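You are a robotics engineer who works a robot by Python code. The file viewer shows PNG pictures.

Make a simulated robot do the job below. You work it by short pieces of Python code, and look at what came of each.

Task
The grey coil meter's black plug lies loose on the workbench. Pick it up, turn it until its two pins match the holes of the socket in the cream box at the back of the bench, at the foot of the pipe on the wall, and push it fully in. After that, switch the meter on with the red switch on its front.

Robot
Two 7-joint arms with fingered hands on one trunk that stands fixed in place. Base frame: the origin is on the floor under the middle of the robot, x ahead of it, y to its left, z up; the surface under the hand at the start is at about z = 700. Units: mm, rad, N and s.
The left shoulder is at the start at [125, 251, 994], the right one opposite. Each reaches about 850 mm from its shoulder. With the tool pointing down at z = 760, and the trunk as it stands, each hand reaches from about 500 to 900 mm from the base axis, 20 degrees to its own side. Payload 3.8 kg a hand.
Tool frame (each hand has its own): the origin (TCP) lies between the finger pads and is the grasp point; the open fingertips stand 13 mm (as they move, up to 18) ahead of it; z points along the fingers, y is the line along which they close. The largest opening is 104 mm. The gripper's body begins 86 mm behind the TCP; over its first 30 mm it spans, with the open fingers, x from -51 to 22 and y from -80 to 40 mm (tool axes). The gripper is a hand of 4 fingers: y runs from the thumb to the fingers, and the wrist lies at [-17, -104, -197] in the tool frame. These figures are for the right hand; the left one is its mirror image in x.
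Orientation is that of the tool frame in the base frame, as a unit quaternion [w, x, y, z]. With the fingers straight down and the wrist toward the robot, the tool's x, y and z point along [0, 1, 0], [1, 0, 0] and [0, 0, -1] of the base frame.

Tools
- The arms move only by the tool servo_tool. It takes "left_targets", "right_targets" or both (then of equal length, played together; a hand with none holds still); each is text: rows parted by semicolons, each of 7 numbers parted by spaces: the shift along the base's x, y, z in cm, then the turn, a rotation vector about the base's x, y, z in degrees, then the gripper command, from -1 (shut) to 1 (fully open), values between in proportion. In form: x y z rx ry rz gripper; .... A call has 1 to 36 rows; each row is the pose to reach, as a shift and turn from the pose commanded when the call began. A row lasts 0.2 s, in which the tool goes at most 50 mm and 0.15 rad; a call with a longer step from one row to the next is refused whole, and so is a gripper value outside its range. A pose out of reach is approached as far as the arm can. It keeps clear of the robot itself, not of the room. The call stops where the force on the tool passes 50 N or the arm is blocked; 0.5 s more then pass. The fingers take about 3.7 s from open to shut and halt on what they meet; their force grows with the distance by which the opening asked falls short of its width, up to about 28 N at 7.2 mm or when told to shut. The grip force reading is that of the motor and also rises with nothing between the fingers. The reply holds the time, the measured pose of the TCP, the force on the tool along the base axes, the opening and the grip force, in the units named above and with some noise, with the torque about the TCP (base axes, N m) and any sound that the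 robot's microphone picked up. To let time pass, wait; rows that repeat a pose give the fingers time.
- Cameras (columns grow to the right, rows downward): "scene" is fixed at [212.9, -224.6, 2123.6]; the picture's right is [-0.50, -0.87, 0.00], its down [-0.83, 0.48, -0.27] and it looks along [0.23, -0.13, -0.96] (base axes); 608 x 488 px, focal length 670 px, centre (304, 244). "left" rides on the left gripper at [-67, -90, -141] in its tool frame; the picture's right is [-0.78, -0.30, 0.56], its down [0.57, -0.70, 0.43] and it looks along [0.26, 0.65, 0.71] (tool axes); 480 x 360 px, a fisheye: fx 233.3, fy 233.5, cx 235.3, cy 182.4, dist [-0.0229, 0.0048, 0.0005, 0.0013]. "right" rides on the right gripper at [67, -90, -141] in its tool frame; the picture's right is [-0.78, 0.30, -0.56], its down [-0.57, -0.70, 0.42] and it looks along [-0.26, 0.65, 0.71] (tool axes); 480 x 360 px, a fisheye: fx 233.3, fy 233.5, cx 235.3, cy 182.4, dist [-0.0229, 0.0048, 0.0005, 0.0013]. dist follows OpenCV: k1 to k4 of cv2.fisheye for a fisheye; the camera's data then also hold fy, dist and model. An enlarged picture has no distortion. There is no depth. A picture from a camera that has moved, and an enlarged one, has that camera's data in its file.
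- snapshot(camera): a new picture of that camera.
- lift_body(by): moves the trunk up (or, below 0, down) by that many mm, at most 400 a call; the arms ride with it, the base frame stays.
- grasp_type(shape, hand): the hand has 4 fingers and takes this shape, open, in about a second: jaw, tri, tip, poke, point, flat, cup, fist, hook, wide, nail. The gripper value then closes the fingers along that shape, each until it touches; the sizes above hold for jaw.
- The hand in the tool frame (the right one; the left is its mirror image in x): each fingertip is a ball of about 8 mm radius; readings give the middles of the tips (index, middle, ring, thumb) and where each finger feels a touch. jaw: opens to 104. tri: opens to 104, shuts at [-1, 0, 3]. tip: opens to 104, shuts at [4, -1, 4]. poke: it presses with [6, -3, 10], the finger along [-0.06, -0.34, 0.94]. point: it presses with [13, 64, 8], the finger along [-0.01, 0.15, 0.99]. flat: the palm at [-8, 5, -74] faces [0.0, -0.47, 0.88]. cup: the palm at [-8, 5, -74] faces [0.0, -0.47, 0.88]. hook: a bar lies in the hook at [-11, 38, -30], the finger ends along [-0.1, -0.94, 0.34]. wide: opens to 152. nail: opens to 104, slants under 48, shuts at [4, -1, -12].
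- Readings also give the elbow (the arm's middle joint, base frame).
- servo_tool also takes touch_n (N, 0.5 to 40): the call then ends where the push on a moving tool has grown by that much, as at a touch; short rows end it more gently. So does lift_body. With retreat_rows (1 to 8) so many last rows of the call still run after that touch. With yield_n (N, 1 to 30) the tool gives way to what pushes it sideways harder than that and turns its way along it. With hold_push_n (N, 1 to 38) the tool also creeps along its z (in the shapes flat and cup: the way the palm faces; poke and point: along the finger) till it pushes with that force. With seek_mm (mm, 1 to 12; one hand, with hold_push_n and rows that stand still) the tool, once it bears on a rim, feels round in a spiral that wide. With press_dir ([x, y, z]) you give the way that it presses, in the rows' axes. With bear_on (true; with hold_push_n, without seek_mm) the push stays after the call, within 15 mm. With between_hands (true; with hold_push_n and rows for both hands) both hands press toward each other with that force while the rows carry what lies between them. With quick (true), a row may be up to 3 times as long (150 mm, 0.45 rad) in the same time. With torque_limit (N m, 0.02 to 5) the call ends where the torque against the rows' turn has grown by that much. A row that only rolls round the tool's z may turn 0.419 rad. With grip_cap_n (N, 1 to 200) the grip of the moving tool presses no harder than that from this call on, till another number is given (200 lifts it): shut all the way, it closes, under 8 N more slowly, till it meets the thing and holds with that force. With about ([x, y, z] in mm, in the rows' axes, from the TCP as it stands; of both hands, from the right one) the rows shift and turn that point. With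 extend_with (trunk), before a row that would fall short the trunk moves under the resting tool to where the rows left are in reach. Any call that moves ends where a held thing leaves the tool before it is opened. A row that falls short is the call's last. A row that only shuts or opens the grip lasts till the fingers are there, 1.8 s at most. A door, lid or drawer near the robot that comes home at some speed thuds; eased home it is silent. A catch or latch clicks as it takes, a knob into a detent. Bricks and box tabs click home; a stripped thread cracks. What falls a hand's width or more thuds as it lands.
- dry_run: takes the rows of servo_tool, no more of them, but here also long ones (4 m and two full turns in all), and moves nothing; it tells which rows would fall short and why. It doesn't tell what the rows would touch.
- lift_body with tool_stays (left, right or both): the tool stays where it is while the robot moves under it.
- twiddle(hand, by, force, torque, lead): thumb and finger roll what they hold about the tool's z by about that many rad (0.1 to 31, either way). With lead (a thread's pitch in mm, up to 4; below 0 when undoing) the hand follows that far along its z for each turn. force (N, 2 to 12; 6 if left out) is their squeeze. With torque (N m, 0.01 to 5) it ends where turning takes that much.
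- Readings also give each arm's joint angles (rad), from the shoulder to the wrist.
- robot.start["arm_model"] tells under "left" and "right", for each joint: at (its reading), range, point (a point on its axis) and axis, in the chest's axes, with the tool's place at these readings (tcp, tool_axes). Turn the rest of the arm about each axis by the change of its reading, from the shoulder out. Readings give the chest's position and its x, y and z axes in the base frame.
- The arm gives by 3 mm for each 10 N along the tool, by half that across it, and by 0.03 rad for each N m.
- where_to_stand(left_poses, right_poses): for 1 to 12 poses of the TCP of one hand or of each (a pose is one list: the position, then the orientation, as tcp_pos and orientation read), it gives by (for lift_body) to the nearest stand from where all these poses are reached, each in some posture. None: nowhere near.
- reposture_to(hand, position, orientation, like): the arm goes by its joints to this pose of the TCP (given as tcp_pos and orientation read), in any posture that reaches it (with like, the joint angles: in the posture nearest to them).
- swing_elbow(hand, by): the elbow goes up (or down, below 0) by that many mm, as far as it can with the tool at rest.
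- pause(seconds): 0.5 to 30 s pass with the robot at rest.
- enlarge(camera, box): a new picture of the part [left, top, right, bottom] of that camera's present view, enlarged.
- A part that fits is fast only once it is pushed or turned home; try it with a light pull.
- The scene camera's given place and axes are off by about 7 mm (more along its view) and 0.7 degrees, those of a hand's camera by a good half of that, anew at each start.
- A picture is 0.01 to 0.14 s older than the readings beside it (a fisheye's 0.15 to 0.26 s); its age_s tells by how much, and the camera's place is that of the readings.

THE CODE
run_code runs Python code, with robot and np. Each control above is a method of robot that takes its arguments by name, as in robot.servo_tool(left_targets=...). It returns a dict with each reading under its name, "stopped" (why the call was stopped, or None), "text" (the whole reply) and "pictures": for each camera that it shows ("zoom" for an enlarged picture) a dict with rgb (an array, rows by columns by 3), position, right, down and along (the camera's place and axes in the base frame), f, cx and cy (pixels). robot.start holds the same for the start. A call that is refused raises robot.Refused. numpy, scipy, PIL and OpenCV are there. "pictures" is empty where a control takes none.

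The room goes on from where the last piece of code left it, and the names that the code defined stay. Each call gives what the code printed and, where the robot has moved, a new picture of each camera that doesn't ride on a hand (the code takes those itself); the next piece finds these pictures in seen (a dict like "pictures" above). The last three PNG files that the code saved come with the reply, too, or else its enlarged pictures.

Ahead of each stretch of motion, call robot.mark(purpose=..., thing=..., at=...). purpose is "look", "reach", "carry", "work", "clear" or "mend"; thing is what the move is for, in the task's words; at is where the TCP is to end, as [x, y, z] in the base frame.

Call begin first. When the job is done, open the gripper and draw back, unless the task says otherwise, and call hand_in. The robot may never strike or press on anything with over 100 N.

Request:
begin()

```text
The code runs in /workdir/runs/start0.
t: 0.0
left_tcp_pos: [492.8, -82.7, 1219.1]
left_orientation: [-0.001, 0.707, 0.707, 0.0]
left_wrist_force: [0.0, -0.3, 0.4]
left_torque: [0.0, 0.01, -0.01]
left_opening: 103.7
left_gripper_force: 0.1
left_shape: jaw
left_fingertips: [[-12.6, 59.1, 2.4], [11.1, 60.2, 4.1], [35.6, 59.6, -0.2], [0.2, -59.6, 0.2]]
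left_joint angles: [2.702, -0.173, -1.21, 0.885, -1.623, 1.946, -2.058]
left_elbow: [325.2, 168.7, 1233.7]
right_tcp_pos: [387.9, -444.9, 1101.0]
right_orientation: [0.0, 0.707, 0.707, 0.0]
right_wrist_force: [-0.2, 0.6, -0.4]
right_torque: [0.01, 0.03, -0.01]
right_opening: 103.6
right_gripper_force: 0.0
right_shape: jaw
right_fingertips: [[11.7, 58.1, 2.4], [-11.4, 60.8, 3.5], [-34.6, 58.7, -0.5], [-0.3, -60.7, 0.9]]
right_joint angles: [0.529, 1.709, 0.787, 1.941, 1.836, -1.873, 0.489]
right_elbow: [132.1, -566.7, 1063.1]
trunk travel left (down, up): [-149.0, 607.0]
chest position: [108.4, -0.7, 1000.6]
chest axes: [[0.959, 0.0003, -0.2834], [0.0, 1.0, 0.0012], [0.2834, -0.0012, 0.959]]
at 0 s; pictures: scene
```

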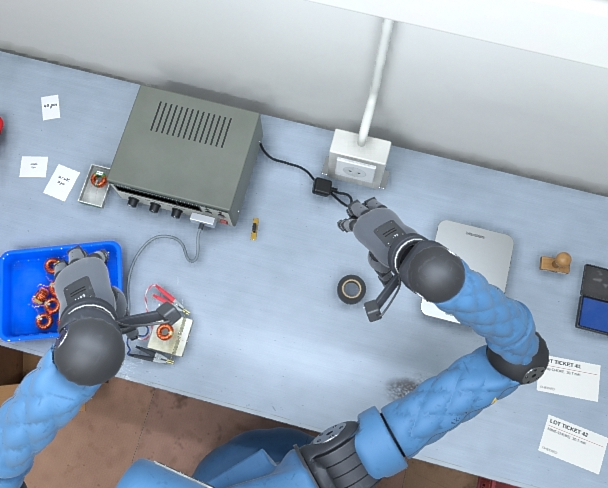

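```python
from PIL import Image
import json
print({k:v for k,v in robot.start.items() if k not in('pictures','text')})
def save(p,name,scale=1):
    im=Image.fromarray(np.asarray(p['rgb']).astype(np.uint8))
    if scale!=1: im=im.resize((int(im.width*scale),int(im.height*scale)),Image.LANCZOS)
    im.save(name)
def info(p): return {k:v for k,v in p.items() if k!='rgb'}
z1=robot.enlarge(camera='scene',box=[295,120,395,220])['pictures']['zoom']; save(z1,'z1.png'); print(info(z1),z1['rgb'].shape)
z2=robot.enlarge(camera='scene',box=[160,170,260,250])['pictures']['zoom']; save(z2,'z2.png'); print(info(z2))
r=robot.snapshot(camera='right')['pictures']['right']; save(r,'r.png',2); print(info(r))
s0=robot.start['pictures']['scene']; print(info(s0))
```

```text
{'stopped': None, 't': 0.0, 'left_tcp_pos': [492.8, -82.7, 1219.1], 'left_orientation': [-0.001, 0.707, 0.707, 0.0], 'left_wrist_force': [0.0, -0.3, 0.4], 'left_torque': [0.0, 0.01, -0.01], 'left_opening': 103.7, 'left_gripper_force': 0.1, 'left_shape': 'jaw', 'left_fingertips': [[-12.6, 59.1, 2.4], [11.1, 60.2, 4.1], [35.6, 59.6, -0.2], [0.2, -59.6, 0.2]], 'left_joint angles': [2.702, -0.173, -1.21, 0.885, -1.623, 1.946, -2.058], 'left_elbow': [325.2, 168.7, 1233.7], 'right_tcp_pos': [387.9, -444.9, 1101.0], 'right_orientation': [0.0, 0.707, 0.707, 0.0], 'right_wrist_force': [-0.2, 0.6, -0.4], 'right_torque': [0.01, 0.03, -0.01], 'right_opening': 103.6, 'right_gripper_force': 0.0, 'right_shape': 'jaw', 'right_fingertips': [[11.7, 58.1, 2.4], [-11.4, 60.8, 3.5], [-34.6, 58.7, -0.5], [-0.3, -60.7, 0.9]], 'right_joint angles': [0.529, 1.709, 0.787, 1.941, 1.836, -1.873, 0.489], 'right_elbow': [132.1, -566.7, 1063.1], 'trunk travel left (down, up)': [-149.0, 607.0], 'chest position': [108.4, -0.7, 1000.6], 'chest axes': [[0.959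, 0.0003, -0.2834], [0.0, 1.0, 0.0012], [0.2834, -0.0012, 0.959]], 'arm_model': {'left': {'at': [2.70212, -0.17314, -1.20934, 0.88523, -1.62298, 1.94657, -2.05705], 'range': [[-1.15192, 2.96706], [-0.40143, 2.56563], [-2.56563, 2.56563], [0.03491, 2.51327], [-2.86234, 2.86234], [-2.00713, 2.00713], [-3.00197, 3.00197]], 'point': [[17.9, 182.8, -2.9], [17.9, 251.9, -3.0], [58.2, 235.3, 83.3], [140.7, 169.4, 285.0], [154.0, 104.5, 359.5], [146.4, -61.8, 474.6], [190.7, -61.8, 442.0]], 'axis': [[-0.0003, -1.0, 0.0012], [-0.9062, 0.0008, 0.4229], [-0.4165, 0.1714, -0.8928], [0.8217, -0.3492, -0.4503], [0.0374, 0.8215, -0.5689], [0.5251, 0.4683, 0.7107], [-0.8046, 0.0011, 0.5938]], 'slides': [False, False, False, False, False, False, False], 'tcp': [302.6, -78.9, 316.1], 'tool_axes': [[0.0002, 1.0, -0.0015], [0.9585, 0.0003, 0.2852], [0.2852, -0.0015, -0.9585]]}, 'right': {'at': [0.52918, 1.7085, 0.78714, 1.94011, 1.83574, -1.87326, 0.48817], 'range': [[-1.15192, 2.96706], [-0.40143, 2.56563], [-2.56563, 2.56563], [0.03491, 2.51327], [-2.86234, 2.86234], [-2.00713, 2.00713], [-3.00197, 3.00197]], 'point': [[17.8, -180.4, -2.5], [17.8, -249.4, -2.4], [11.0, -345.2, 9.1], [2.7, -565.8, 64.6], [28.3, -549.3, 159.5], [81.1, -458.4, 332.5], [125.3, -458.5, 299.8]], 'axis': [[-0.0003, -1.0, 0.0012], [-0.8618, -0.0003, -0.5072], [-0.07, -0.9904, 0.1194], [-0.9651, 0.0975, 0.2432], [0.2608, 0.4491, 0.8546], [0.2778, -0.8827, 0.3791], [0.8049, -0.0016, -0.5934]], 'slides': [False, False, False, False, False, False, False], 'tcp': [237.3, -442.0, 173.9], 'tool_axes': [[0.0006, 1.0, -0.0018], [0.9583, -0.0001, 0.2857], [0.2857, -0.0019, -0.9583]]}}}
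{'position': array([ 212.9, -224.6, 2123.6]), 'right': array([-0.4992, -0.8665,  0.    ]), 'down': array([-0.835 ,  0.481 , -0.2673]), 'along': array([ 0.2316, -0.1334, -0.9636]), 'f': 3271.5, 'cx': 103.9, 'cy': 605.1, 'age_s': 0.083} (488, 608, 3)
{'position': array([ 212.9, -224.6, 2123.6]), 'right': array([-0.4992, -0.8665,  0.    ]), 'down': array([-0.835 ,  0.481 , -0.2673]), 'along': array([ 0.2316, -0.1334, -0.9636]), 'f': 4075.9, 'cx': 875.5, 'cy': 450.7, 'age_s': 0.083}
{'position': array([ 297.6, -377.7, 1242.3]), 'right': array([ 0.296 , -0.7767,  0.556 ]), 'down': array([-0.7019, -0.5717, -0.4249]), 'along': array([ 0.6478, -0.2645, -0.7144]), 'f': 233.3, 'cx': 235.3, 'cy': 182.4, 'fy': 233.5, 'dist': array([-0.0229,  0.0048,  0.0005,  0.0013]), 'model': 'fisheye', 'age_s': 0.207}
{'position': array([ 212.9, -224.6, 2123.6]), 'right': array([-0.4992, -0.8665,  0.    ]), 'down': array([-0.835 ,  0.481 , -0.2673]), 'along': array([ 0.2316, -0.1334, -0.9636]), 'f': 670.4, 'cx': 304.0, 'cy': 244.0, 'age_s': 0.083}
at 0 s; pictures: z1.png, z2.png, r.png
```

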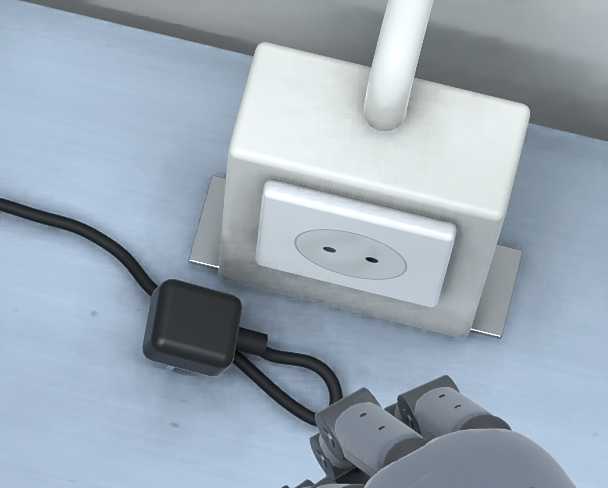

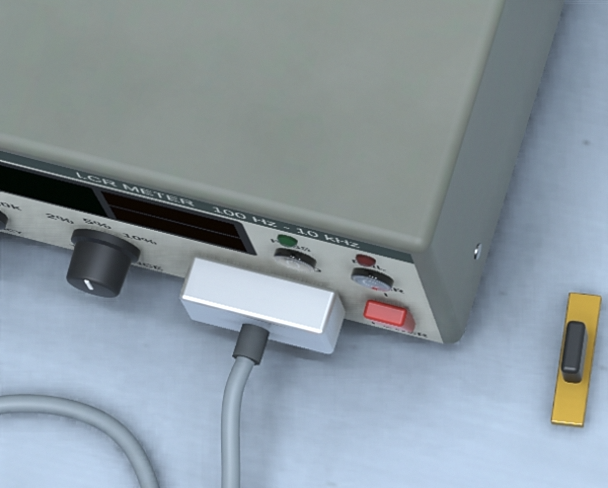

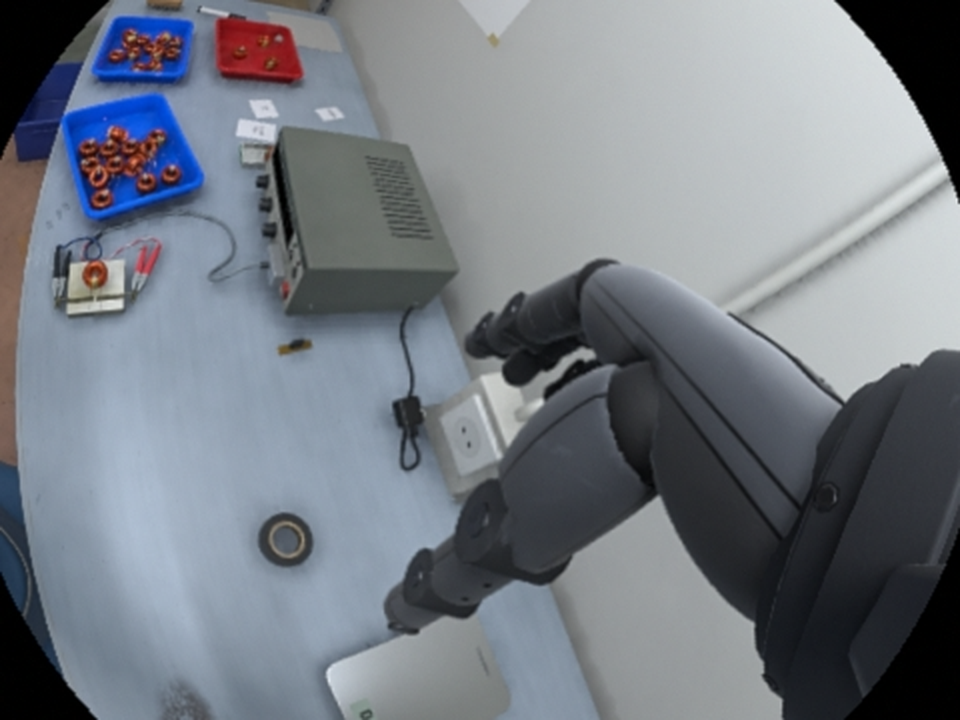

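```python
zr=robot.enlarge(camera='right',box=[175,175,255,245])['pictures']['zoom']; save(zr,'z1.png',2); print(info(zr),zr['rgb'].shape)
zs=robot.enlarge(camera='scene',box=[300,165,350,205])['pictures']['zoom']; save(zs,'z2.png'); print(info(zs))
l=robot.snapshot(camera='left')['pictures']['left']; save(l,'l.png',2); print(info(l))
```

```text
{'position': array([ 297.6, -377.7, 1242.3]), 'right': array([ 0.296 , -0.7767,  0.556 ]), 'down': array([-0.7019, -0.5717, -0.4249]), 'along': array([ 0.6478, -0.2645, -0.7144]), 'f': 1337.3, 'cx': 363.6, 'cy': 73.0, 'age_s': 0.207} (480, 480, 3)
{'position': array([ 212.9, -224.6, 2123.6]), 'right': array([-0.4992, -0.8665,  0.    ]), 'down': array([-0.835 ,  0.481 , -0.2673]), 'along': array([ 0.2316, -0.1334, -0.9636]), 'f': 8151.9, 'cx': 48.6, 'cy': 961.4, 'age_s': 0.083}
{'position': array([ 401.7, -150.2, 1360.4]), 'right': array([-0.2969, -0.7753, -0.5575]), 'down': array([-0.7018,  0.5731, -0.4232]), 'along': array([ 0.6476,  0.2657, -0.7142]), 'f': 233.3, 'cx': 235.3, 'cy': 182.4, 'fy': 233.5, 'dist': array([-0.0229,  0.0048,  0.0005,  0.0013]), 'model': 'fisheye', 'age_s': 0.217}
at 0 s; pictures: z1.png, z2.png, l.png
```

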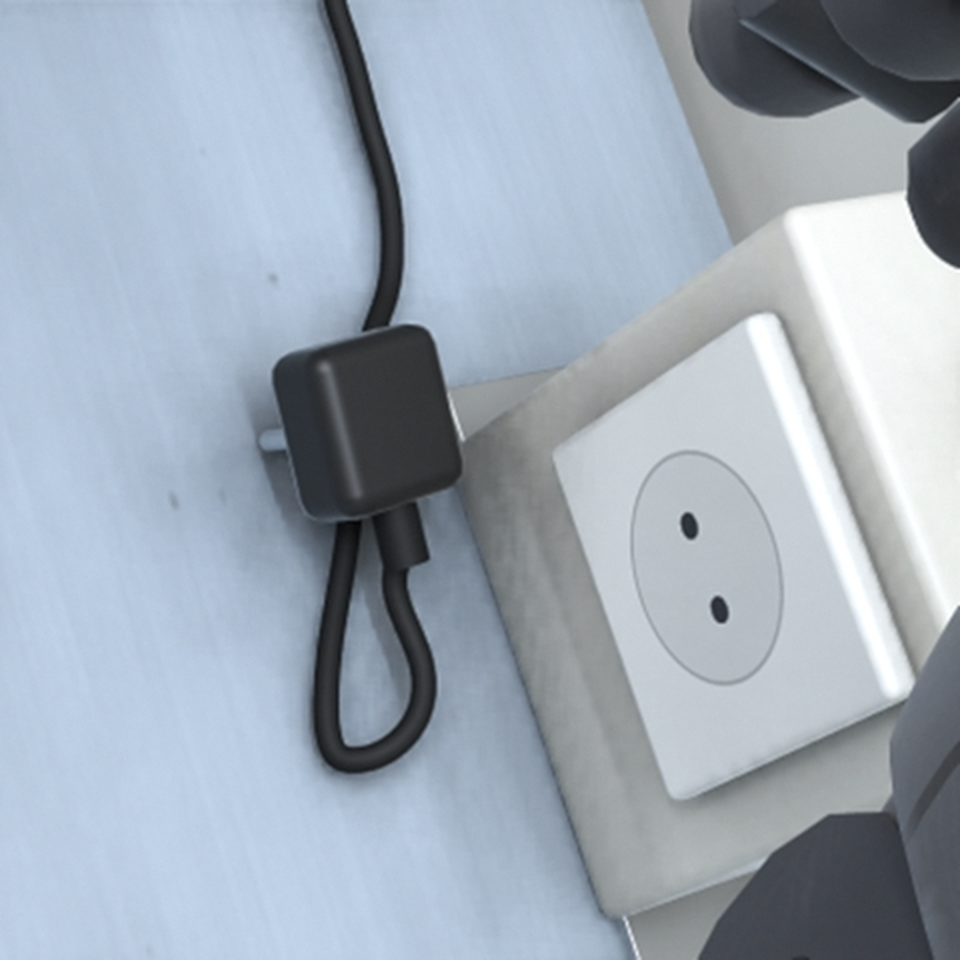

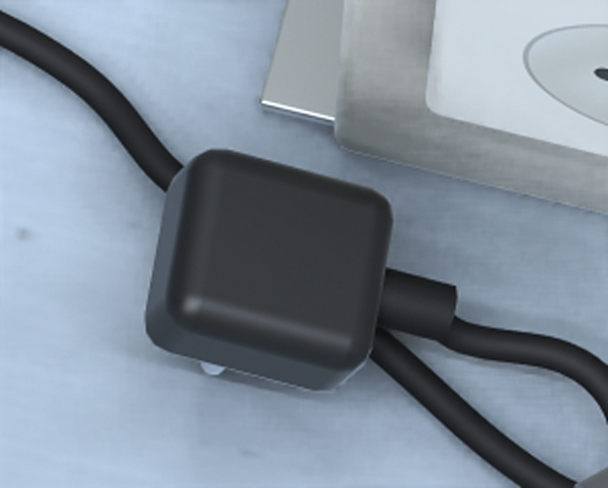

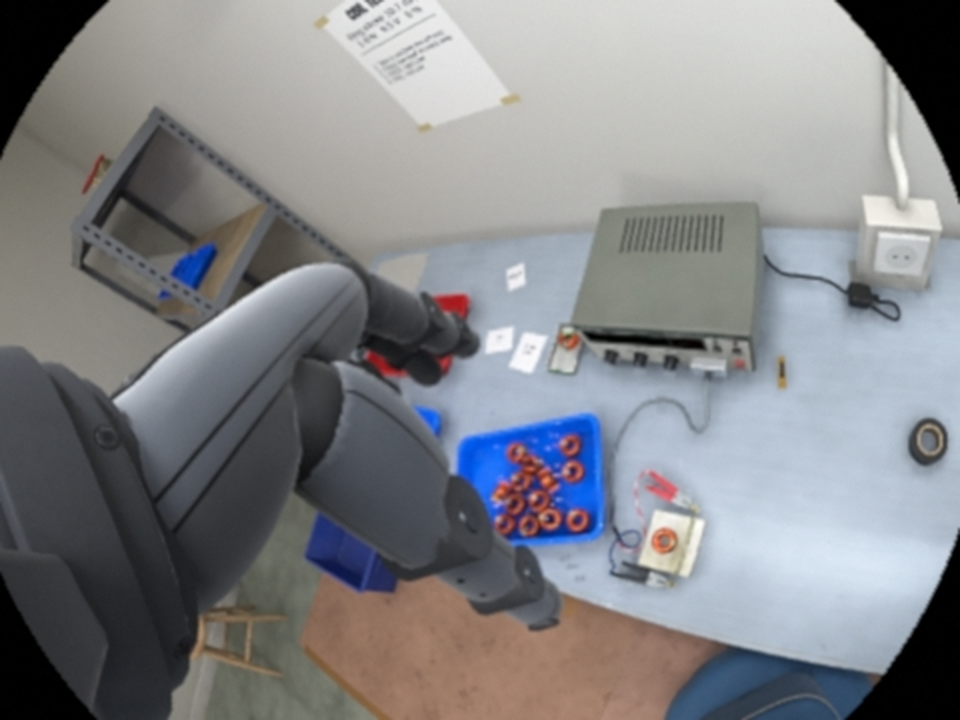

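```python
zl=robot.enlarge(camera='left',box=[410,125,460,170])['pictures']['zoom']; save(zl,'z1.png',2); print(info(zl),zl['rgb'].shape)
zl2=robot.enlarge(camera='left',box=[410,90,479,160])['pictures']['zoom']; save(zl2,'z2.png',2); print(info(zl2),zl2['rgb'].shape)
zl3=robot.enlarge(camera='left',box=[335,155,395,205])['pictures']['zoom']; save(zl3,'z3.png',2); print(info(zl3),zl3['rgb'].shape)
```

```text
{'position': array([ 401.7, -150.2, 1360.4]), 'right': array([-0.2969, -0.7753, -0.5575]), 'down': array([-0.7018,  0.5731, -0.4232]), 'along': array([ 0.6476,  0.2657, -0.7142]), 'f': 802.4, 'cx': -760.0, 'cy': 425.0, 'age_s': 0.217} (480, 480, 3)
{'position': array([ 401.7, -150.2, 1360.4]), 'right': array([-0.2969, -0.7753, -0.5575]), 'down': array([-0.7018,  0.5731, -0.4232]), 'along': array([ 0.6476,  0.2657, -0.7142]), 'f': 237.3, 'cx': -29.1, 'cy': 508.7, 'age_s': 0.217} (480, 480, 3)
{'position': array([ 401.7, -150.2, 1360.4]), 'right': array([-0.2969, -0.7753, -0.5575]), 'down': array([-0.7018,  0.5731, -0.4232]), 'along': array([ 0.6476,  0.2657, -0.7142]), 'f': 1279.0, 'cx': -585.6, 'cy': 256.0, 'age_s': 0.217} (480, 480, 3)
at 0 s; pictures: z1.png, z2.png, z3.png
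```

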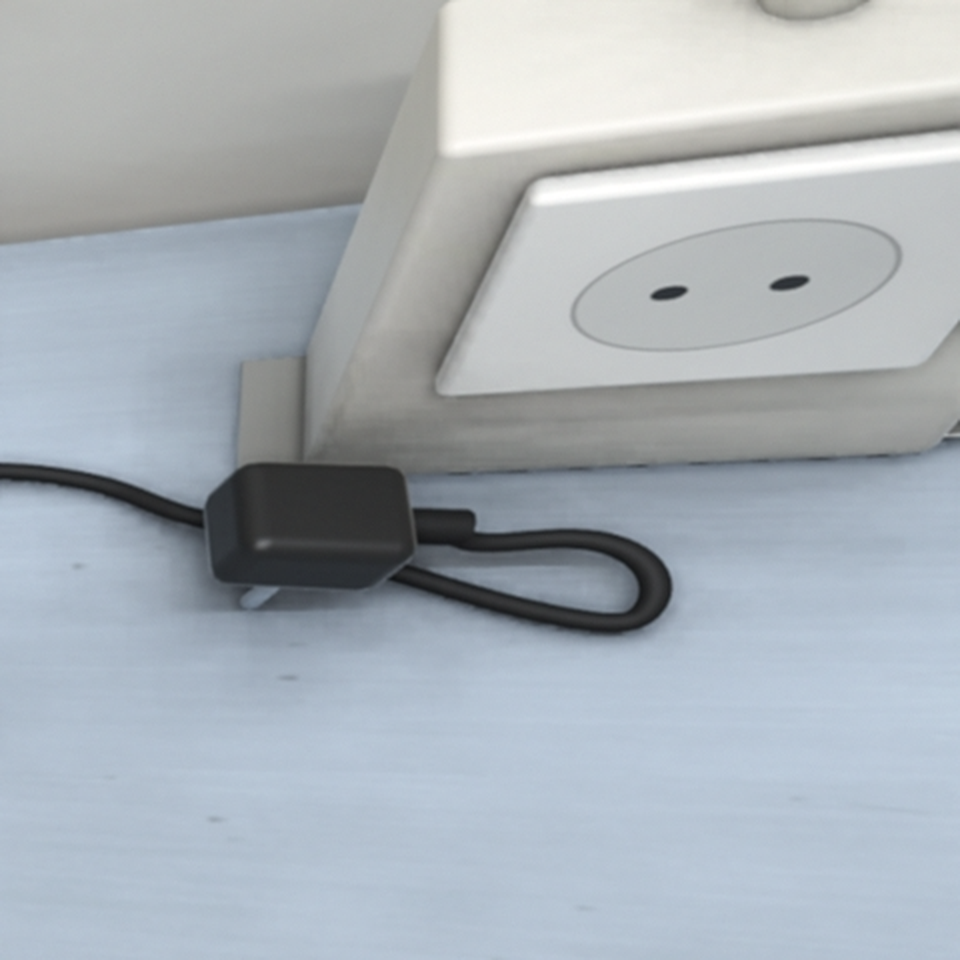

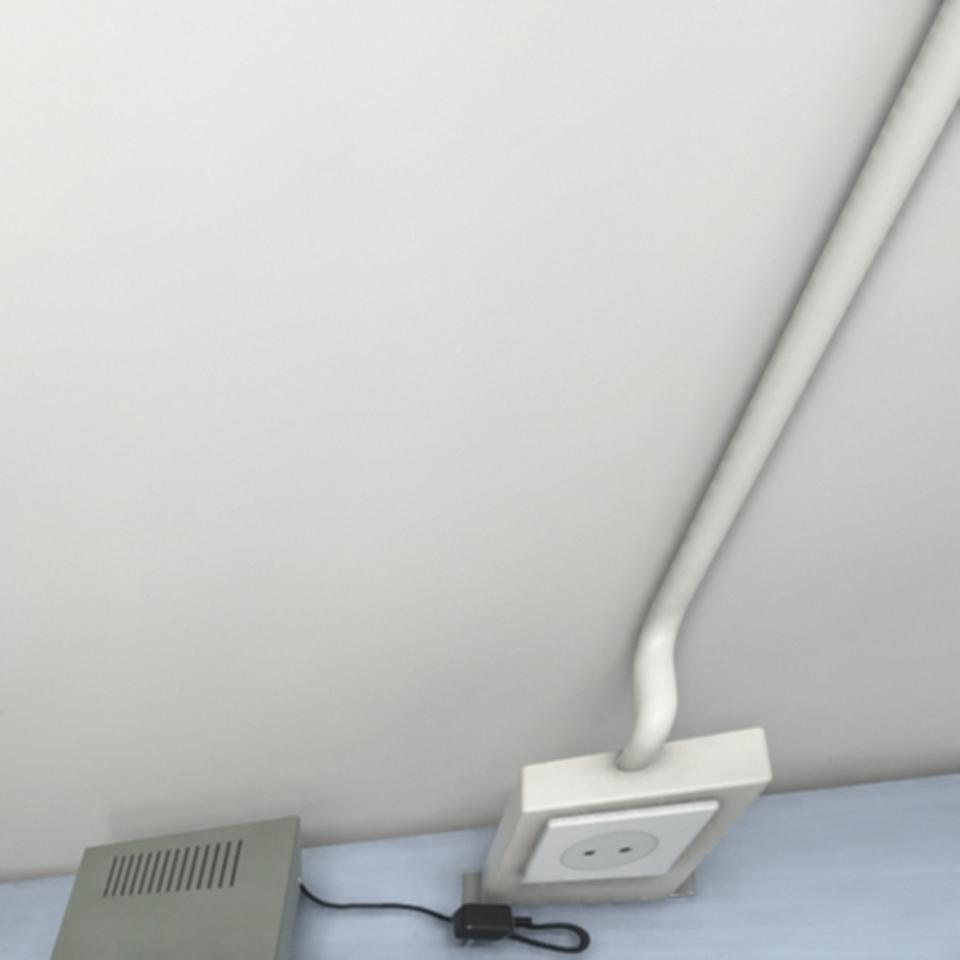

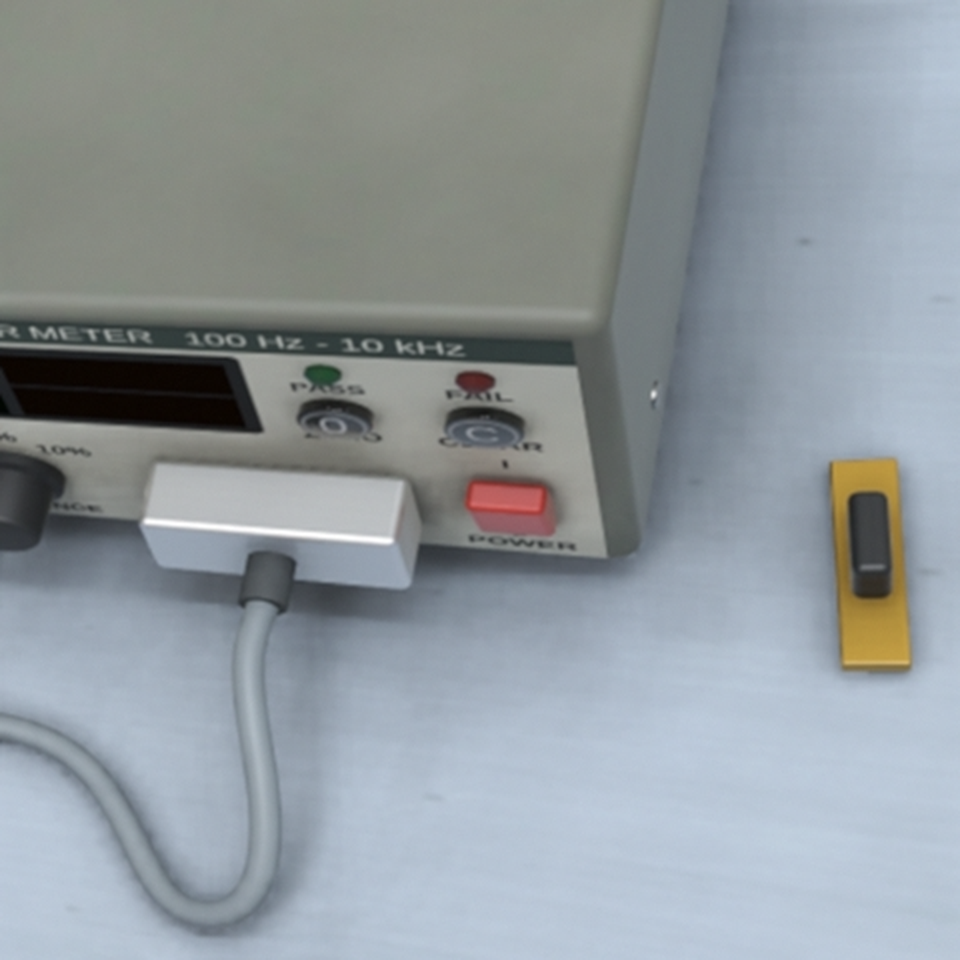

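```python
import cv2
from scipy.spatial.transform import Rotation as Rot
np.set_printoptions(precision=3,suppress=True,linewidth=160)
def ray(p,u,v,s=1):
    u=(u+0.5)/s-0.5 if s!=1 else u; v=(v+0.5)/s-0.5 if s!=1 else v
    if p.get('model')=='fisheye':
        K=np.array([[p['f'],0,p['cx']],[0,p['fy'],p['cy']],[0,0,1]])
        x,y=cv2.fisheye.undistortPoints(np.array([[[u,v]]],float),K,np.array(p['dist']))[0,0]
    else: x=(u-p['cx'])/p['f']; y=(v-p['cy'])/p['f']
    d=np.array(p['along'])+x*np.array(p['right'])+y*np.array(p['down'])
    return np.array(p['position'],float),d/np.linalg.norm(d)
def proj(p,X,s=1):
    d=np.atleast_2d(X)-p['position']; c=np.c_[d@p['right'],d@p['down'],d@p['along']]
    if p.get('model')=='fisheye':
        K=np.array([[p['f'],0,p['cx']],[0,p['fy'],p['cy']],[0,0,1]])
        uv=cv2.fisheye.distortPoints((c[:,:2]/c[:,2:])[None],K,np.array(p['dist']))[0]
    else: uv=c[:,:2]/c[:,2:]*p['f']+[p['cx'],p['cy']]
    return (uv+0.5)*s-0.5
def tri(*rays):
    A=np.zeros((3,3));b=np.zeros(3)
    for o,d in rays:
        M=np.eye(3)-np.outer(d,d);A+=M;b+=M@o
    X=np.linalg.solve(A,b)
    return X,[round(float(np.linalg.norm(np.cross(X-o,d))),1) for o,d in rays]
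def onz(r,z): o,d=r; return o+d*(z-o[2])/d[2]
print('holeL',tri(ray(z1,329,250),ray(zr,689,525,2),ray(zl,669,293,2)))
print('holeR',tri(ray(z1,372,260),ray(zr,719.5,609.5,2),ray(zl,789.5,283,2)))
print('box top FL',tri(ray(z1,231,152),ray(zr,789,213,2),ray(zl,445,153,2)))
print('plate top L',tri(ray(z1,265,192),ray(zr,752,322,2),ray(zl,535,202,2)))
print('plate bot L',tri(ray(z1,257,262),ray(zr,555,455,2),ray(zl,440,392,2)))
print('plate bot R',tri(ray(z1,436,305),ray(zr,677,799,2),ray(zl,920,366,2)))
print('plug FL hl',tri(ray(zs,192,305),ray(zr,322,368,2),ray(zl,263,544,2)))
print('pin tip',tri(ray(zs,212,368),ray(zr,264,440,2),ray(zl,249,602,2)))
print('strain end',tri(ray(zs,453,312),ray(zr,408,562,2),ray(zl,470,526,2)))
print('foot R',tri(ray(z1,471,330),ray(zr,624,918,2),ray(zl,947,436,2)))
print('switch',tri(ray(z2,385,312),ray(zl3,508,497,2)))
print('yellow',tri(ray(z2,552,423),ray(zl3,842,668,2)))
```

```text
holeL (array([ 616.989, -575.112,  787.374]), [7.2, 3.5, 5.9])
holeR (array([ 603.529, -588.959,  787.198]), [7.3, 3.5, 5.9])
box top FL (array([ 660.653, -548.644,  838.881]), [6.5, 2.9, 6.1])
plate top L (array([ 641.777, -555.31 ,  825.637]), [6.9, 3.0, 6.2])
plate bot L (array([ 641.26, -555.15,  745.28]), [7.1, 3.6, 5.9])
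plate bot R (array([ 582.44 , -613.525,  746.16 ]), [7.9, 3.2, 6.2])
plug FL hl (array([ 632.929, -499.938,  733.999]), [7.5, 4.5, 5.9])
pin tip (array([ 632.739, -504.635,  694.61 ]), [7.3, 4.5, 5.5])
strain end (array([ 612.975, -543.563,  716.716]), [7.8, 4.5, 6.2])
foot R (array([ 576.261, -634.32 ,  698.218]), [8.6, 4.2, 6.3])
switch (array([ 676.518, -293.527,  725.277]), [5.6, 5.6])
yellow (array([ 620.347, -326.758,  686.517]), [6.1, 6.1])
at 0 s; pictures: none, as the robot has not moved
```

```python
zr2=robot.enlarge(camera='right',box=[190,192,220,222])['pictures']['zoom']; save(zr2,'z1.png',2); print(info(zr2))
zl4=robot.enlarge(camera='left',box=[419,137,443,161])['pictures']['zoom']; save(zl4,'z2.png',2); print(info(zl4))
zr3=robot.enlarge(camera='right',box=[120,115,190,185])['pictures']['zoom']; save(zr3,'z3.png',2); print(info(zr3))
```

```text
{'position': array([ 297.6, -377.7, 1242.3]), 'right': array([ 0.296, -0.777,  0.556]), 'down': array([-0.702, -0.572, -0.425]), 'along': array([ 0.648, -0.265, -0.714]), 'f': 1790.7, 'cx': 476.3, 'cy': 47.3, 'age_s': 0.207}
{'position': array([ 401.7, -150.2, 1360.4]), 'right': array([-0.297, -0.775, -0.557]), 'down': array([-0.702,  0.573, -0.423]), 'along': array([ 0.648,  0.266, -0.714]), 'f': 1786.9, 'cx': -1837.5, 'cy': 599.8, 'age_s': 0.217}
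{'position': array([ 297.6, -377.7, 1242.3]), 'right': array([ 0.296, -0.777,  0.556]), 'down': array([-0.702, -0.572, -0.425]), 'along': array([ 0.648, -0.265, -0.714]), 'f': 1316.7, 'cx': 739.1, 'cy': 447.5, 'age_s': 0.207}
at 0 s; pictures: z1.png, z2.png, z3.png
```

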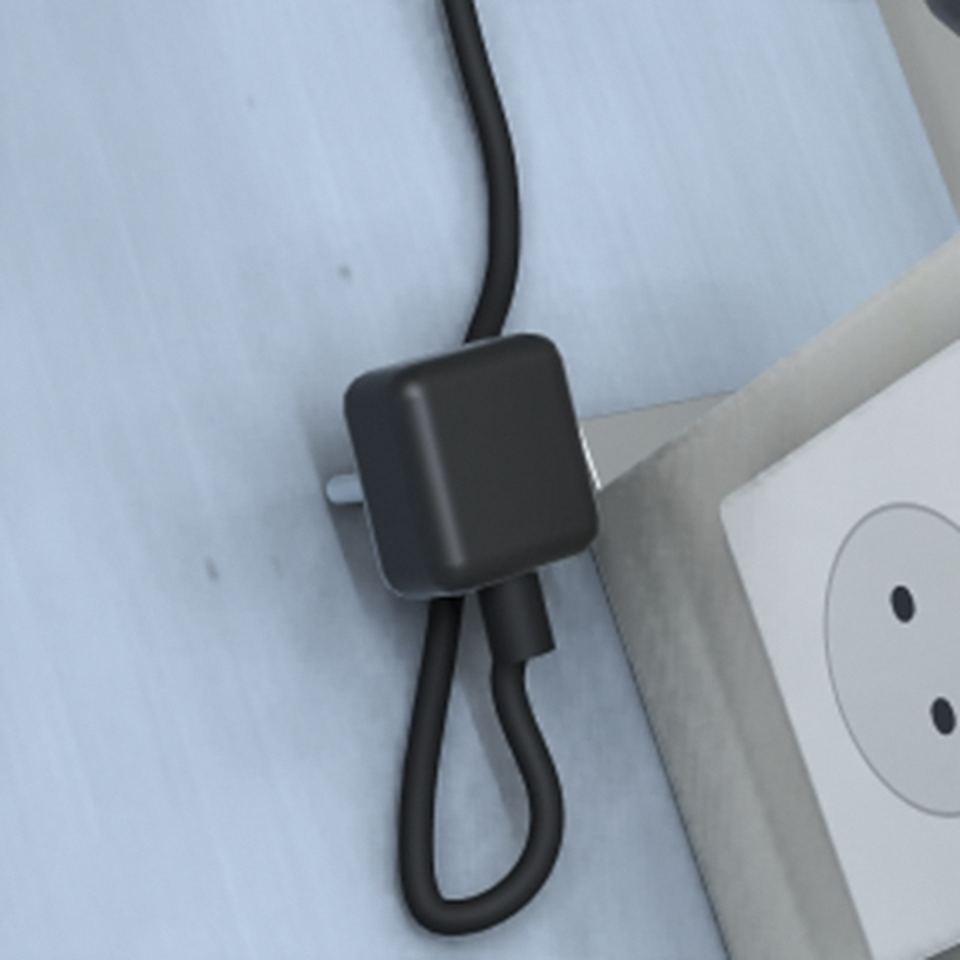

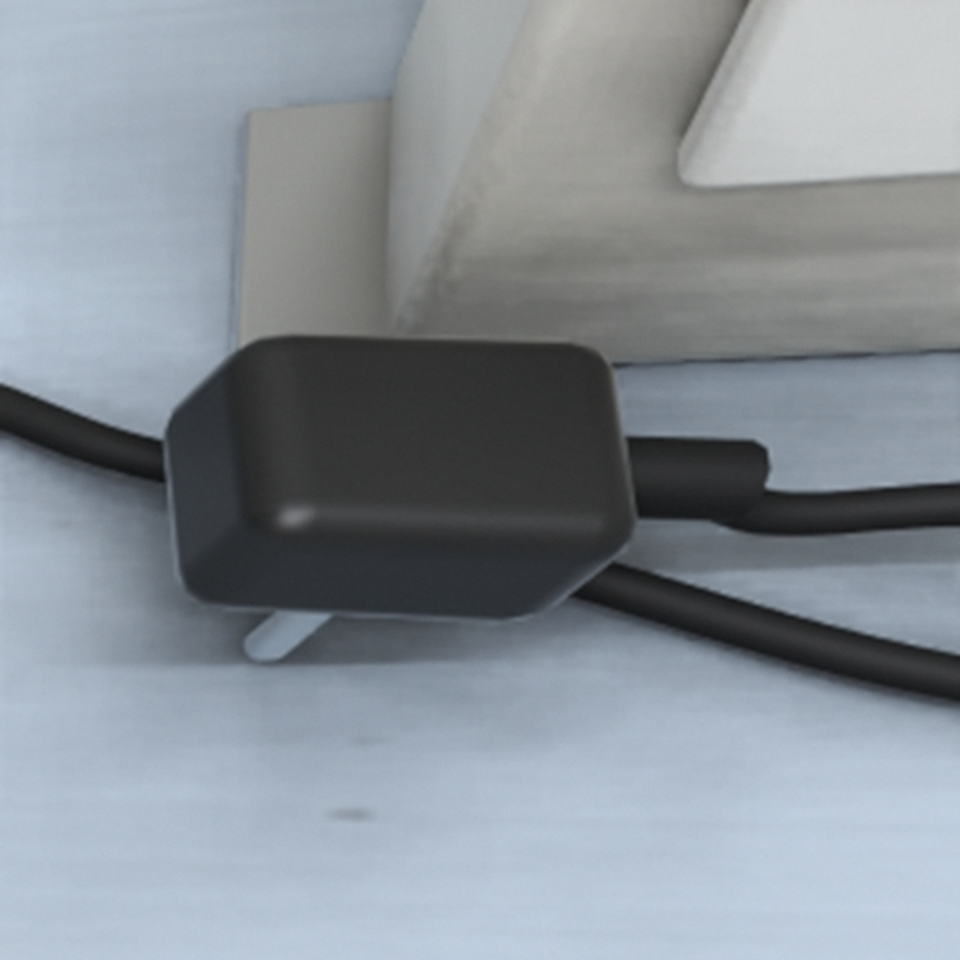

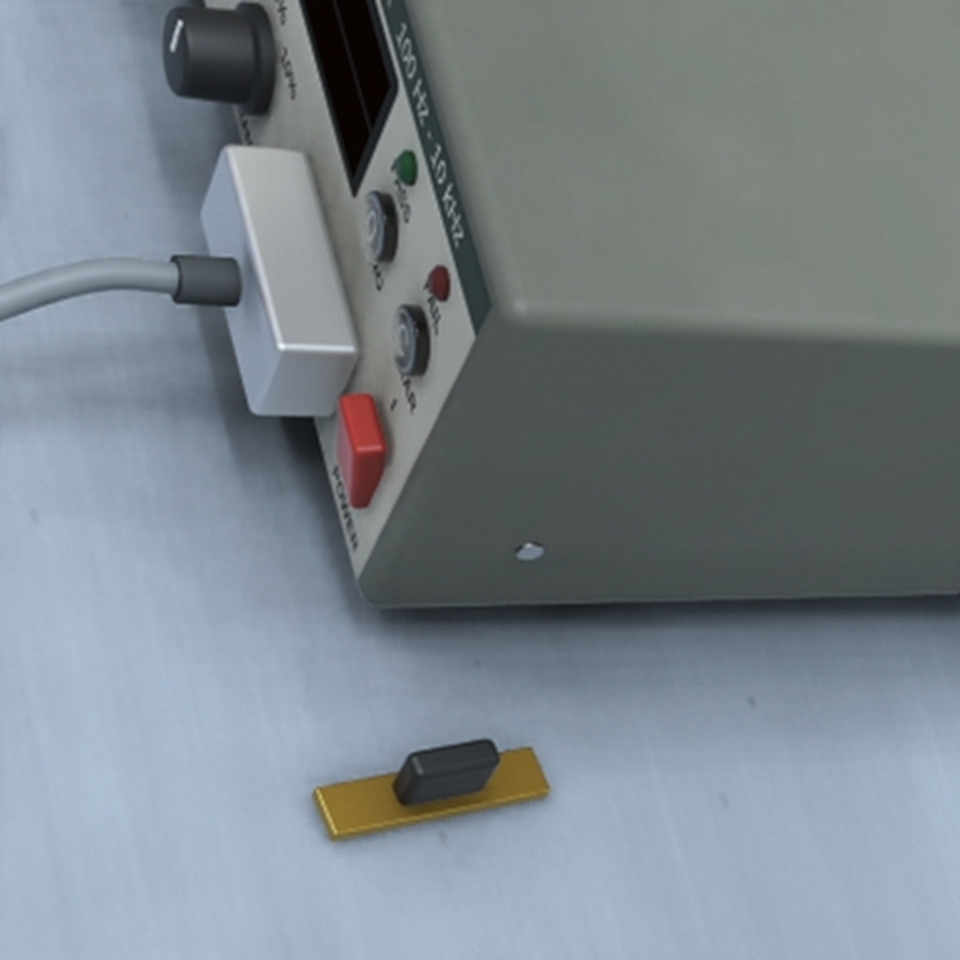

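```python
from scipy.optimize import least_squares
for p in (z1,z2,zs,s0): p['cam']='s'
for p in (zr,zr2,zr3,r): p['cam']='r'
for p in (zl,zl2,zl3,zl4,l): p['cam']='l'
OBS={
'holeL':[(z1,329,250,1),(zr,689,525,2),(zr2,903,604,2),(zl,669,293,2)],
'holeR':[(z1,372,260,1),(zr,719.5,609.5,2),(zr2,943,716,2),(zl,789.5,283,2)],
'spA':[(zs,22,235,1),(zr2,345,271,2),(zl,78,566,2)],
'spB':[(z1,175,425,1),(zr2,211,570,2),(zl4,350,814,2)],
'footR':[(z1,471,330,1),(zr,624,918,2),(zl,947,436,2)],
'screw':[(z2,477,251,1),(zl3,654,394,2),(zr3,529,551,2)],
'gled':[(z2,287,240,1),(zl3,323,374,2),(zr3,406,167,2)],
'rled':[(z2,366,260,1),(zl3,475,381,2),(zr3,439,283,2)],
'yFL':[(z2,552,423,1),(zl3,842,667,2),(zr3,316,791,2)],
'yFR':[(z2,583,425,1),(zl3,910,667,2),(zr3,336,835,2)],
'yBR':[(z2,601,295,1),(zl3,897,459,2),(zr3,549,791,2)],
'yBL':[(z2,569,293,1),(zl3,832,461,2),(zr3,531,748,2)],
'conn':[(z2,321,332,1),(zl3,393,541,2),(zr3,281,347,2)],
'swTR':[(z2,402,323,1),(zl3,541,511,2),(zr3,357,449,2)],
'swTL':[(z2,365,313,1),(zl3,471,507,2),(zr3,341,398,2)],
'plBL':[(z1,257,262,1),(zr,555,455,2),(zl,440,392,2)],
'plBR':[(z1,436,305,1),(zr,677,799,2),(zl,920,366,2)],
'plTL':[(z1,265,192,1),(zr,752,322,2),(zl,535,202,2)],
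'boxTFL':[(z1,231,152,1),(zr,789,213,2),(zl,445,153,2)],
}
SIG={'footR':2,'plBL':1,'plBR':1,'plTL':1,'boxTFL':1.5,'swTR':.6,'swTL':.6,'conn':.5}
CE={c:np.zeros(6) for c in 'srl'}
def cor(p,E=None):
    e=(E or CE)[p['cam']]
    M=np.c_[p['right'],p['down'],p['along']]
    U,_,Vt=np.linalg.svd(M); M=U@Vt
    q=dict(p); q['position']=np.array(p['position'])+M@e[:3]
    M2=M@Rot.from_rotvec(e[3:]).as_matrix()
    q['right'],q['down'],q['along']=M2.T
    return q
def BA(verbose=True):
    names=list(OBS)
    X0=[tri(*[ray(cor(p),u,v,s) for p,u,v,s in OBS[n]])[0] for n in names]
    x0=np.r_[np.concatenate([CE[c] for c in 'srl']),np.ravel(X0)]
    def f(x):
        E={c:x[6*i:6*i+6] for i,c in enumerate('srl')}; P=dict(zip(names,x[18:].reshape(-1,3)))
        res=[];cache={}
        for n in names:
            for p,u,v,s in OBS[n]:
                if id(p) not in cache: cache[id(p)]=cor(p,E)
                o,d=ray(cache[id(p)],u,v,s); res+=list(np.cross(P[n]-o,d)/SIG.get(n,0.35))
        res+=list(E['s'][:3]/[4,4,8])+list(E['s'][3:]/0.007)
        for c in 'rl': res+=list(E[c][:3]/[2.3,2.3,3])+list(E[c][3:]/0.004)
        res+=[(P['spA'][2]-P['spB'][2])/.2,(P['holeL'][2]-P['holeR'][2])/.2,(P['yFL'][2]-P['yBR'][2])/.3,(P['yFL'][2]-P['spA'][2]-2)/1.5]
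        return np.array(res)
    sol=least_squares(f,x0,x_scale='jac',loss='soft_l1',f_scale=2)
    for i,c in enumerate('srl'): CE[c]=sol.x[6*i:6*i+6]
    P=dict(zip(names,sol.x[18:].reshape(-1,3)))
    sd=np.sqrt(np.diag(np.linalg.inv(sol.jac.T@sol.jac)))[18:].reshape(-1,3)
    if verbose:
        for c in 'srl': print(c,CE[c][:3],np.degrees(CE[c][3:]))
        for n,s_ in zip(names,sd): print(n,P[n],'uvz',B.T@P[n],'sd',s_.round(1),[round(float(np.linalg.norm(np.cross(P[n]-o,d))),1) for o,d in [ray(cor(p),u,v,s) for p,u,v,s in OBS[n]]])
    return P
T=np.array([-1,-1,0])/2**.5; N=np.array([1,-1,0])/2**.5; Z=np.array([0,0,1.]); B=np.c_[T,N,Z]
P=BA()
```

```text
s [1.693 3.324 1.435] [-0.391  0.076  0.073]
r [ 1.453 -0.671  0.844] [-0.054 -0.041 -0.019]
l [-0.438  0.687  0.652] [-0.003  0.039  0.006]
holeL [ 606.925 -568.189  798.874] uvz [-27.391 830.931 798.874] sd [3.5 3.6 5.4] [0.2, 0.1, 0.3, 0.1]
holeR [ 593.688 -581.625  798.865] uvz [ -8.53  831.072 798.865] sd [3.5 3.6 5.4] [0.0, 0.1, 0.1, 0.1]
spA [ 662.35  -482.424  705.923] uvz [-127.226  809.477  705.923] sd [4.  3.2 6.4] [0.1, 0.2, 0.1]
spB [ 597.339 -487.394  705.905] uvz [-77.742 767.022 705.905] sd [3.6 3.2 6.4] [0.3, 0.2, 0.3]
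footR [ 567.227 -626.603  710.538] uvz [ 41.985 844.165 710.538] sd [4.2 5.1 8.7] [0.5, 0.5, 0.4]
screw [ 664.986 -326.307  744.785] uvz [-239.482  700.95   744.785] sd [3.9 2.5 6. ] [0.1, 0.1, 0.1]
gled [ 679.617 -267.849  807.61 ] uvz [-291.163  669.96   807.61 ] sd [3.9 2.3 5.4] [0.1, 0.2, 0.2]
rled [ 660.203 -287.536  807.446] uvz [-263.515  670.152  807.446] sd [3.7 2.3 5.4] [0.1, 0.2, 0.1]
yFL [ 606.733 -321.159  708.467] uvz [-201.931  656.119  708.467] sd [3.5 2.5 6.3] [0.3, 0.3, 0.3]
yFR [ 600.158 -330.255  708.709] uvz [-190.85   657.901  708.709] sd [3.5 2.5 6.4] [0.2, 0.4, 0.4]
yBR [ 639.515 -359.653  708.519] uvz [-197.892  706.519  708.519] sd [3.8 2.6 6.3] [0.2, 0.2, 0.3]
yBL [ 645.821 -350.379  709.506] uvz [-208.909  704.42   709.506] sd [3.8 2.6 6.4] [0.3, 0.2, 0.1]
conn [ 661.597 -264.096  758.351] uvz [-281.075  654.564  758.351] sd [3.9 2.4 6. ] [0.2, 0.1, 0.1]
swTR [ 649.283 -289.447  760.931] uvz [-254.443  663.782  760.931] sd [3.8 2.4 6. ] [0.4, 0.3, 0.2]
swTL [ 658.863 -280.16   759.716] uvz [-267.783  663.989  759.716] sd [3.9 2.4 6.1] [0.7, 0.5, 0.4]
plBL [ 630.237 -548.12   758.605] uvz [-58.065 833.224 758.605] sd [3.9 3.7 6.4] [0.3, 0.3, 0.3]
plBR [ 573.225 -605.992  758.02 ] uvz [ 23.17  833.833 758.02 ] sd [3.6 4.1 6.5] [0.2, 0.5, 0.6]
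plTL [ 631.003 -548.429  836.92 ] uvz [-58.388 833.984 836.92 ] sd [3.8 3.5 5.5] [0.4, 0.2, 0.3]
boxTFL [ 649.412 -541.84   849.99 ] uvz [-76.065 842.342 849.99 ] sd [4.1 3.7 5.8] [0.1, 0.2, 0.3]
at 0 s; pictures: none, as the robot has not moved
```

```python
def sil(p,seed,thr=105,k=41):
    g=cv2.cvtColor(np.asarray(p['rgb']).astype(np.uint8),cv2.COLOR_RGB2GRAY)
    m=(cv2.GaussianBlur(g,(3,3),0)<thr).astype(np.uint8)
    m=cv2.morphologyEx(m,cv2.MORPH_CLOSE,np.ones((3,3),np.uint8))
    n,lab=cv2.connectedComponents(1-m)
    for i in range(1,n):
        if (lab==i).sum()<600: m[lab==i]=1
    o=cv2.morphologyEx(m,cv2.MORPH_OPEN,cv2.getStructuringElement(cv2.MORPH_ELLIPSE,(k,k)))
    n,lab=cv2.connectedComponents(o); o=(lab==lab[seed[1],seed[0]]).astype(np.uint8)
    c=max(cv2.findContours(o,cv2.RETR_EXTERNAL,cv2.CHAIN_APPROX_NONE)[0],key=len)[:,0]
    dt=cv2.distanceTransform(m,cv2.DIST_L2,3)
    return c[dt[c[:,1],c[:,0]]<1.5][::6]
views=[(zs,sil(zs,(280,240),k=71)),(zr2,sil(zr2,(245,230),k=35)),(zl4,sil(zl4,(215,215),k=45))]
def raybox(o,d,h):  # min distance of lines to box, box frame
    t0=-(d@o); lo=t0-60; hi=t0+60
    def D(t):
        q=np.abs(o+d*t[:,None])-h
        return np.linalg.norm(np.maximum(q,0),axis=1)+np.minimum(q.max(1),0)
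    for _ in range(45):
        a=lo+(hi-lo)*.382;b=lo+(hi-lo)*.618;m=D(a)<D(b);hi=np.where(m,b,hi);lo=np.where(m,lo,a)
    return D((lo+hi)/2)
def fitplug(views,x0):
    R_=[]
    for p,c in views:
        q=cor(p); R_.append((q['position'],np.array([ray(q,u,v)[1] for u,v in c])))
    def f(x):
        M=B@Rot.from_rotvec(x[3:6]).as_matrix(); C=B@x[:3]
        return np.concatenate([raybox(M.T@(o-C),d@M,x[6:9]-x[9])-x[9] for o,d in R_])
    s=least_squares(f,x0,loss='soft_l1',f_scale=.3,diff_step=None,x_scale=[1,1,1,.05,.05,.05,1,1,1,1]); print('rms',np.sqrt(np.mean(s.fun**2)))
    return s.x
xp=fitplug(views,np.array([-75,805,735,0,0,0,18,18,11,4.]))
print(xp[:3],np.degrees(xp[3:6]),2*xp[6:9],xp[9])
Mp=B@Rot.from_rotvec(xp[3:6]).as_matrix(); Cp=B@xp[:3]
for n,rs in {'pin':[(zs,212,364,1),(zr2,339,490,2),(zl4,264,645,2)],'strain':[(zs,452,312,1),(zr2,526,655,2),(zl4,752,480,2)],'strain0':[(zs,385,297,1),(zr2,508,583,2),(zl4,610,477,2)]}.items():
    X,e=tri(*[ray(cor(p),u,v,s) for p,u,v,s in rs]); print(n,B.T@X,Mp.T@(X-Cp),e)
ims=[]
for p,c in views:
    im=np.asarray(p['rgb']).astype(np.uint8).copy()
    for u,v in c: cv2.circle(im,(int(u),int(v)),1,(255,0,0),-1)
    ims.append(im[:480,:480])
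Image.fromarray(np.hstack(ims)).save('z1.png')
# rough scene layout
sc=cor(s0)
for n,(u,v,z) in {'tape':(351,289,722),'wall1':(300,121,706),'wall2':(500,168,706),'scaleBL':(438,221,730),'scaleFL':(421,313,730),'edge':(300,428,706),'cordexit':(261,146,730),'fixture':(190,320,720),'meterTBR':(259,113,830),'meterTFR':(229,211,830)}.items(): print(n,B.T@onz(ray(sc,u,v),z))
print('mTFR',[B.T@tri(ray(cor(z2),425,247),ray(cor(zl3),600,320,2),ray(cor(zr3),520,310,2))[0]])
print('pipe',B.T@onz(ray(cor(z1),385,112),852), 'boxBR',B.T@onz(ray(cor(z1),529,106),852),'boxFR',B.T@onz(ray(cor(z1),503,220),852))
```

```text
rms 1.5453607545078385
[-77.769 806.246 728.957] [-0.418 35.266 11.502] [41.607 32.624 21.286] -12.059060093996901
pin [-87.072 793.921 707.408] [  2.672 -11.464 -23.754] [0.3, 0.2, 0.3]
strain [-46.483 806.884 728.109] [25.56  -5.338 17.267] [0.5, 0.5, 0.3]
strain0 [-58.974 806.202 730.364] [14.176 -3.524 11.91 ] [0.5, 0.3, 0.2]
tape [ 36.319 602.637 722.   ]
wall1 [-171.347  957.462  706.   ]
wall2 [294.614 962.574 706.   ]
scaleBL [182.466 795.496 730.   ]
scaleFL [189.931 589.2   730.   ]
edge [  5.56  299.683 706.   ]
cordexit [-236.734  864.979  730.   ]
fixture [-274.427  451.356  720.   ]
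meterTBR [-243.587  895.878  830.   ]
meterTFR [-242.565  671.846  830.   ]
mTFR [array([-241.241,  673.412,  830.486])]
pipe [-18.202 875.71  852.   ] boxBR [ 39.475 893.962 852.   ] boxFR [ 40.575 841.329 852.   ]
at 0 s; pictures: z1.png
```

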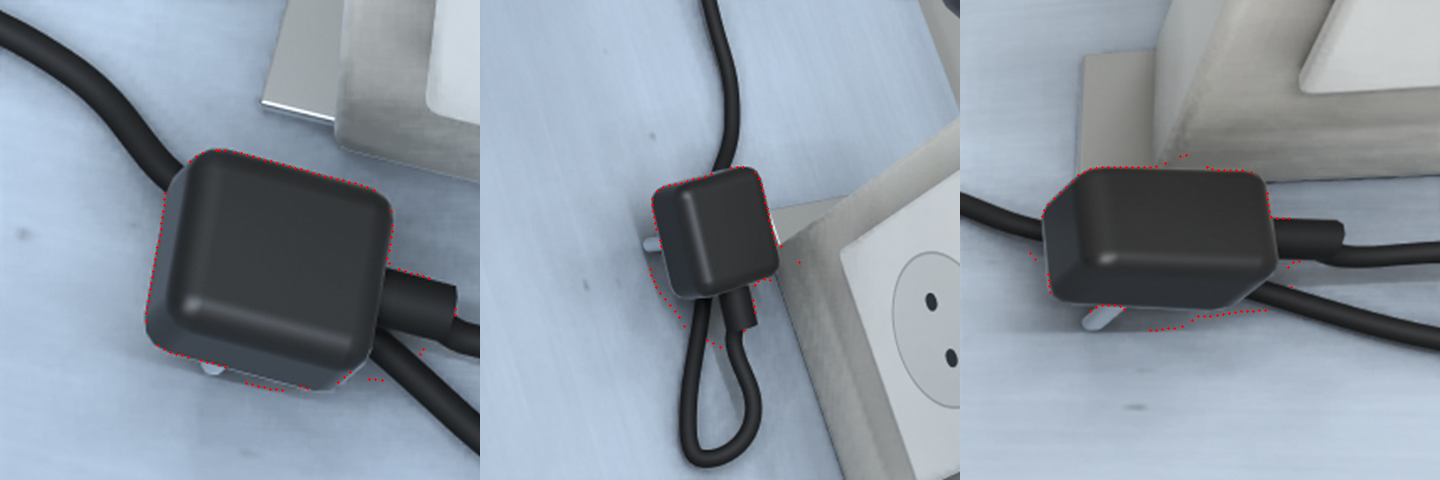

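```python
c1=np.array([(167,190),(158,245),(148,305),(146,322),(154,343),(175,354),(240,371),(305,388),(325,390),(345,380),(365,361),(388,255),(393,215),(389,198),(375,188),(300,168),(228,149),(210,149),(195,157),(175,176)],float)
c2=(np.array([(345,405),(350,383),(366,372),(420,357),(500,337),(530,333),(552,341),(561,360),(580,440),(598,520),(596,543),(578,557),(545,567),(470,589),(415,598),(393,594),(381,575),(362,490)],float)-.5)/2
c3=(np.array([(165,440),(172,415),(205,382),(245,347),(285,335),(420,338),(570,342),(600,350),(613,375),(622,425),(637,525),(628,548),(570,598),(535,616),(500,620),(370,613),(215,605),(188,594),(178,575),(170,505)],float)-.5)/2
views=[(zs,c1),(zr2,c2),(zl4,c3)]
xp=fitplug(views,np.array([-78,805,735,0,.2,0,18,18,11,4.]))
print(xp[:3],np.degrees(xp[3:6]),2*xp[6:9],xp[9])
Mp=B@Rot.from_rotvec(xp[3:6]).as_matrix(); Cp=B@xp[:3]
for n,rs in {'pin':[(zs,212,364,1),(zr2,339,490,2),(zl4,264,645,2)],'strain':[(zs,452,312,1),(zr2,526,655,2),(zl4,752,480,2)],'strain0':[(zs,385,297,1),(zr2,508,583,2),(zl4,610,477,2)]}.items():
    X,e=tri(*[ray(cor(p),u,v,s) for p,u,v,s in rs]); print(n,B.T@X,Mp.T@(X-Cp),e)
import itertools
def drawbox(im,q,C,M,h,s=1,col=(0,255,0)):
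    cs=list(itertools.product([-1,1],repeat=3))
    for a in cs:
        for b in cs:
            if sum(i!=j for i,j in zip(a,b))==1 and a<b:
                uv=proj(q,np.array([C+M@(np.array(a)*h),C+M@(np.array(b)*h)]),s)
                cv2.line(im,tuple(int(round(t)) for t in uv[0]),tuple(int(round(t)) for t in uv[1]),col,1,cv2.LINE_AA)
ims=[]
for p,c in views:
    im=np.asarray(p['rgb']).astype(np.uint8).copy()
    drawbox(im,cor(p),Cp,Mp,xp[6:9])
    for u,v in c: cv2.circle(im,(int(u),int(v)),1,(255,0,0),-1)
    ims.append(im[:480,:480])
Image.fromarray(np.hstack(ims)).save('z1.png')
```

```text
rms 0.1770953681968074
[-79.706 804.355 734.409] [-1.505 16.404  5.103] [39.237 35.086 22.993] 5.5624507546904525
pin [-87.072 793.921 707.408] [ -0.269  -9.358 -28.363] [0.3, 0.2, 0.3]
strain [-46.483 806.884 728.109] [33.737 -0.436  3.386] [0.5, 0.5, 0.3]
strain0 [-58.974 806.202 730.364] [21.108 -0.003  2.015] [0.5, 0.3, 0.2]
at 0 s; pictures: z1.png
```

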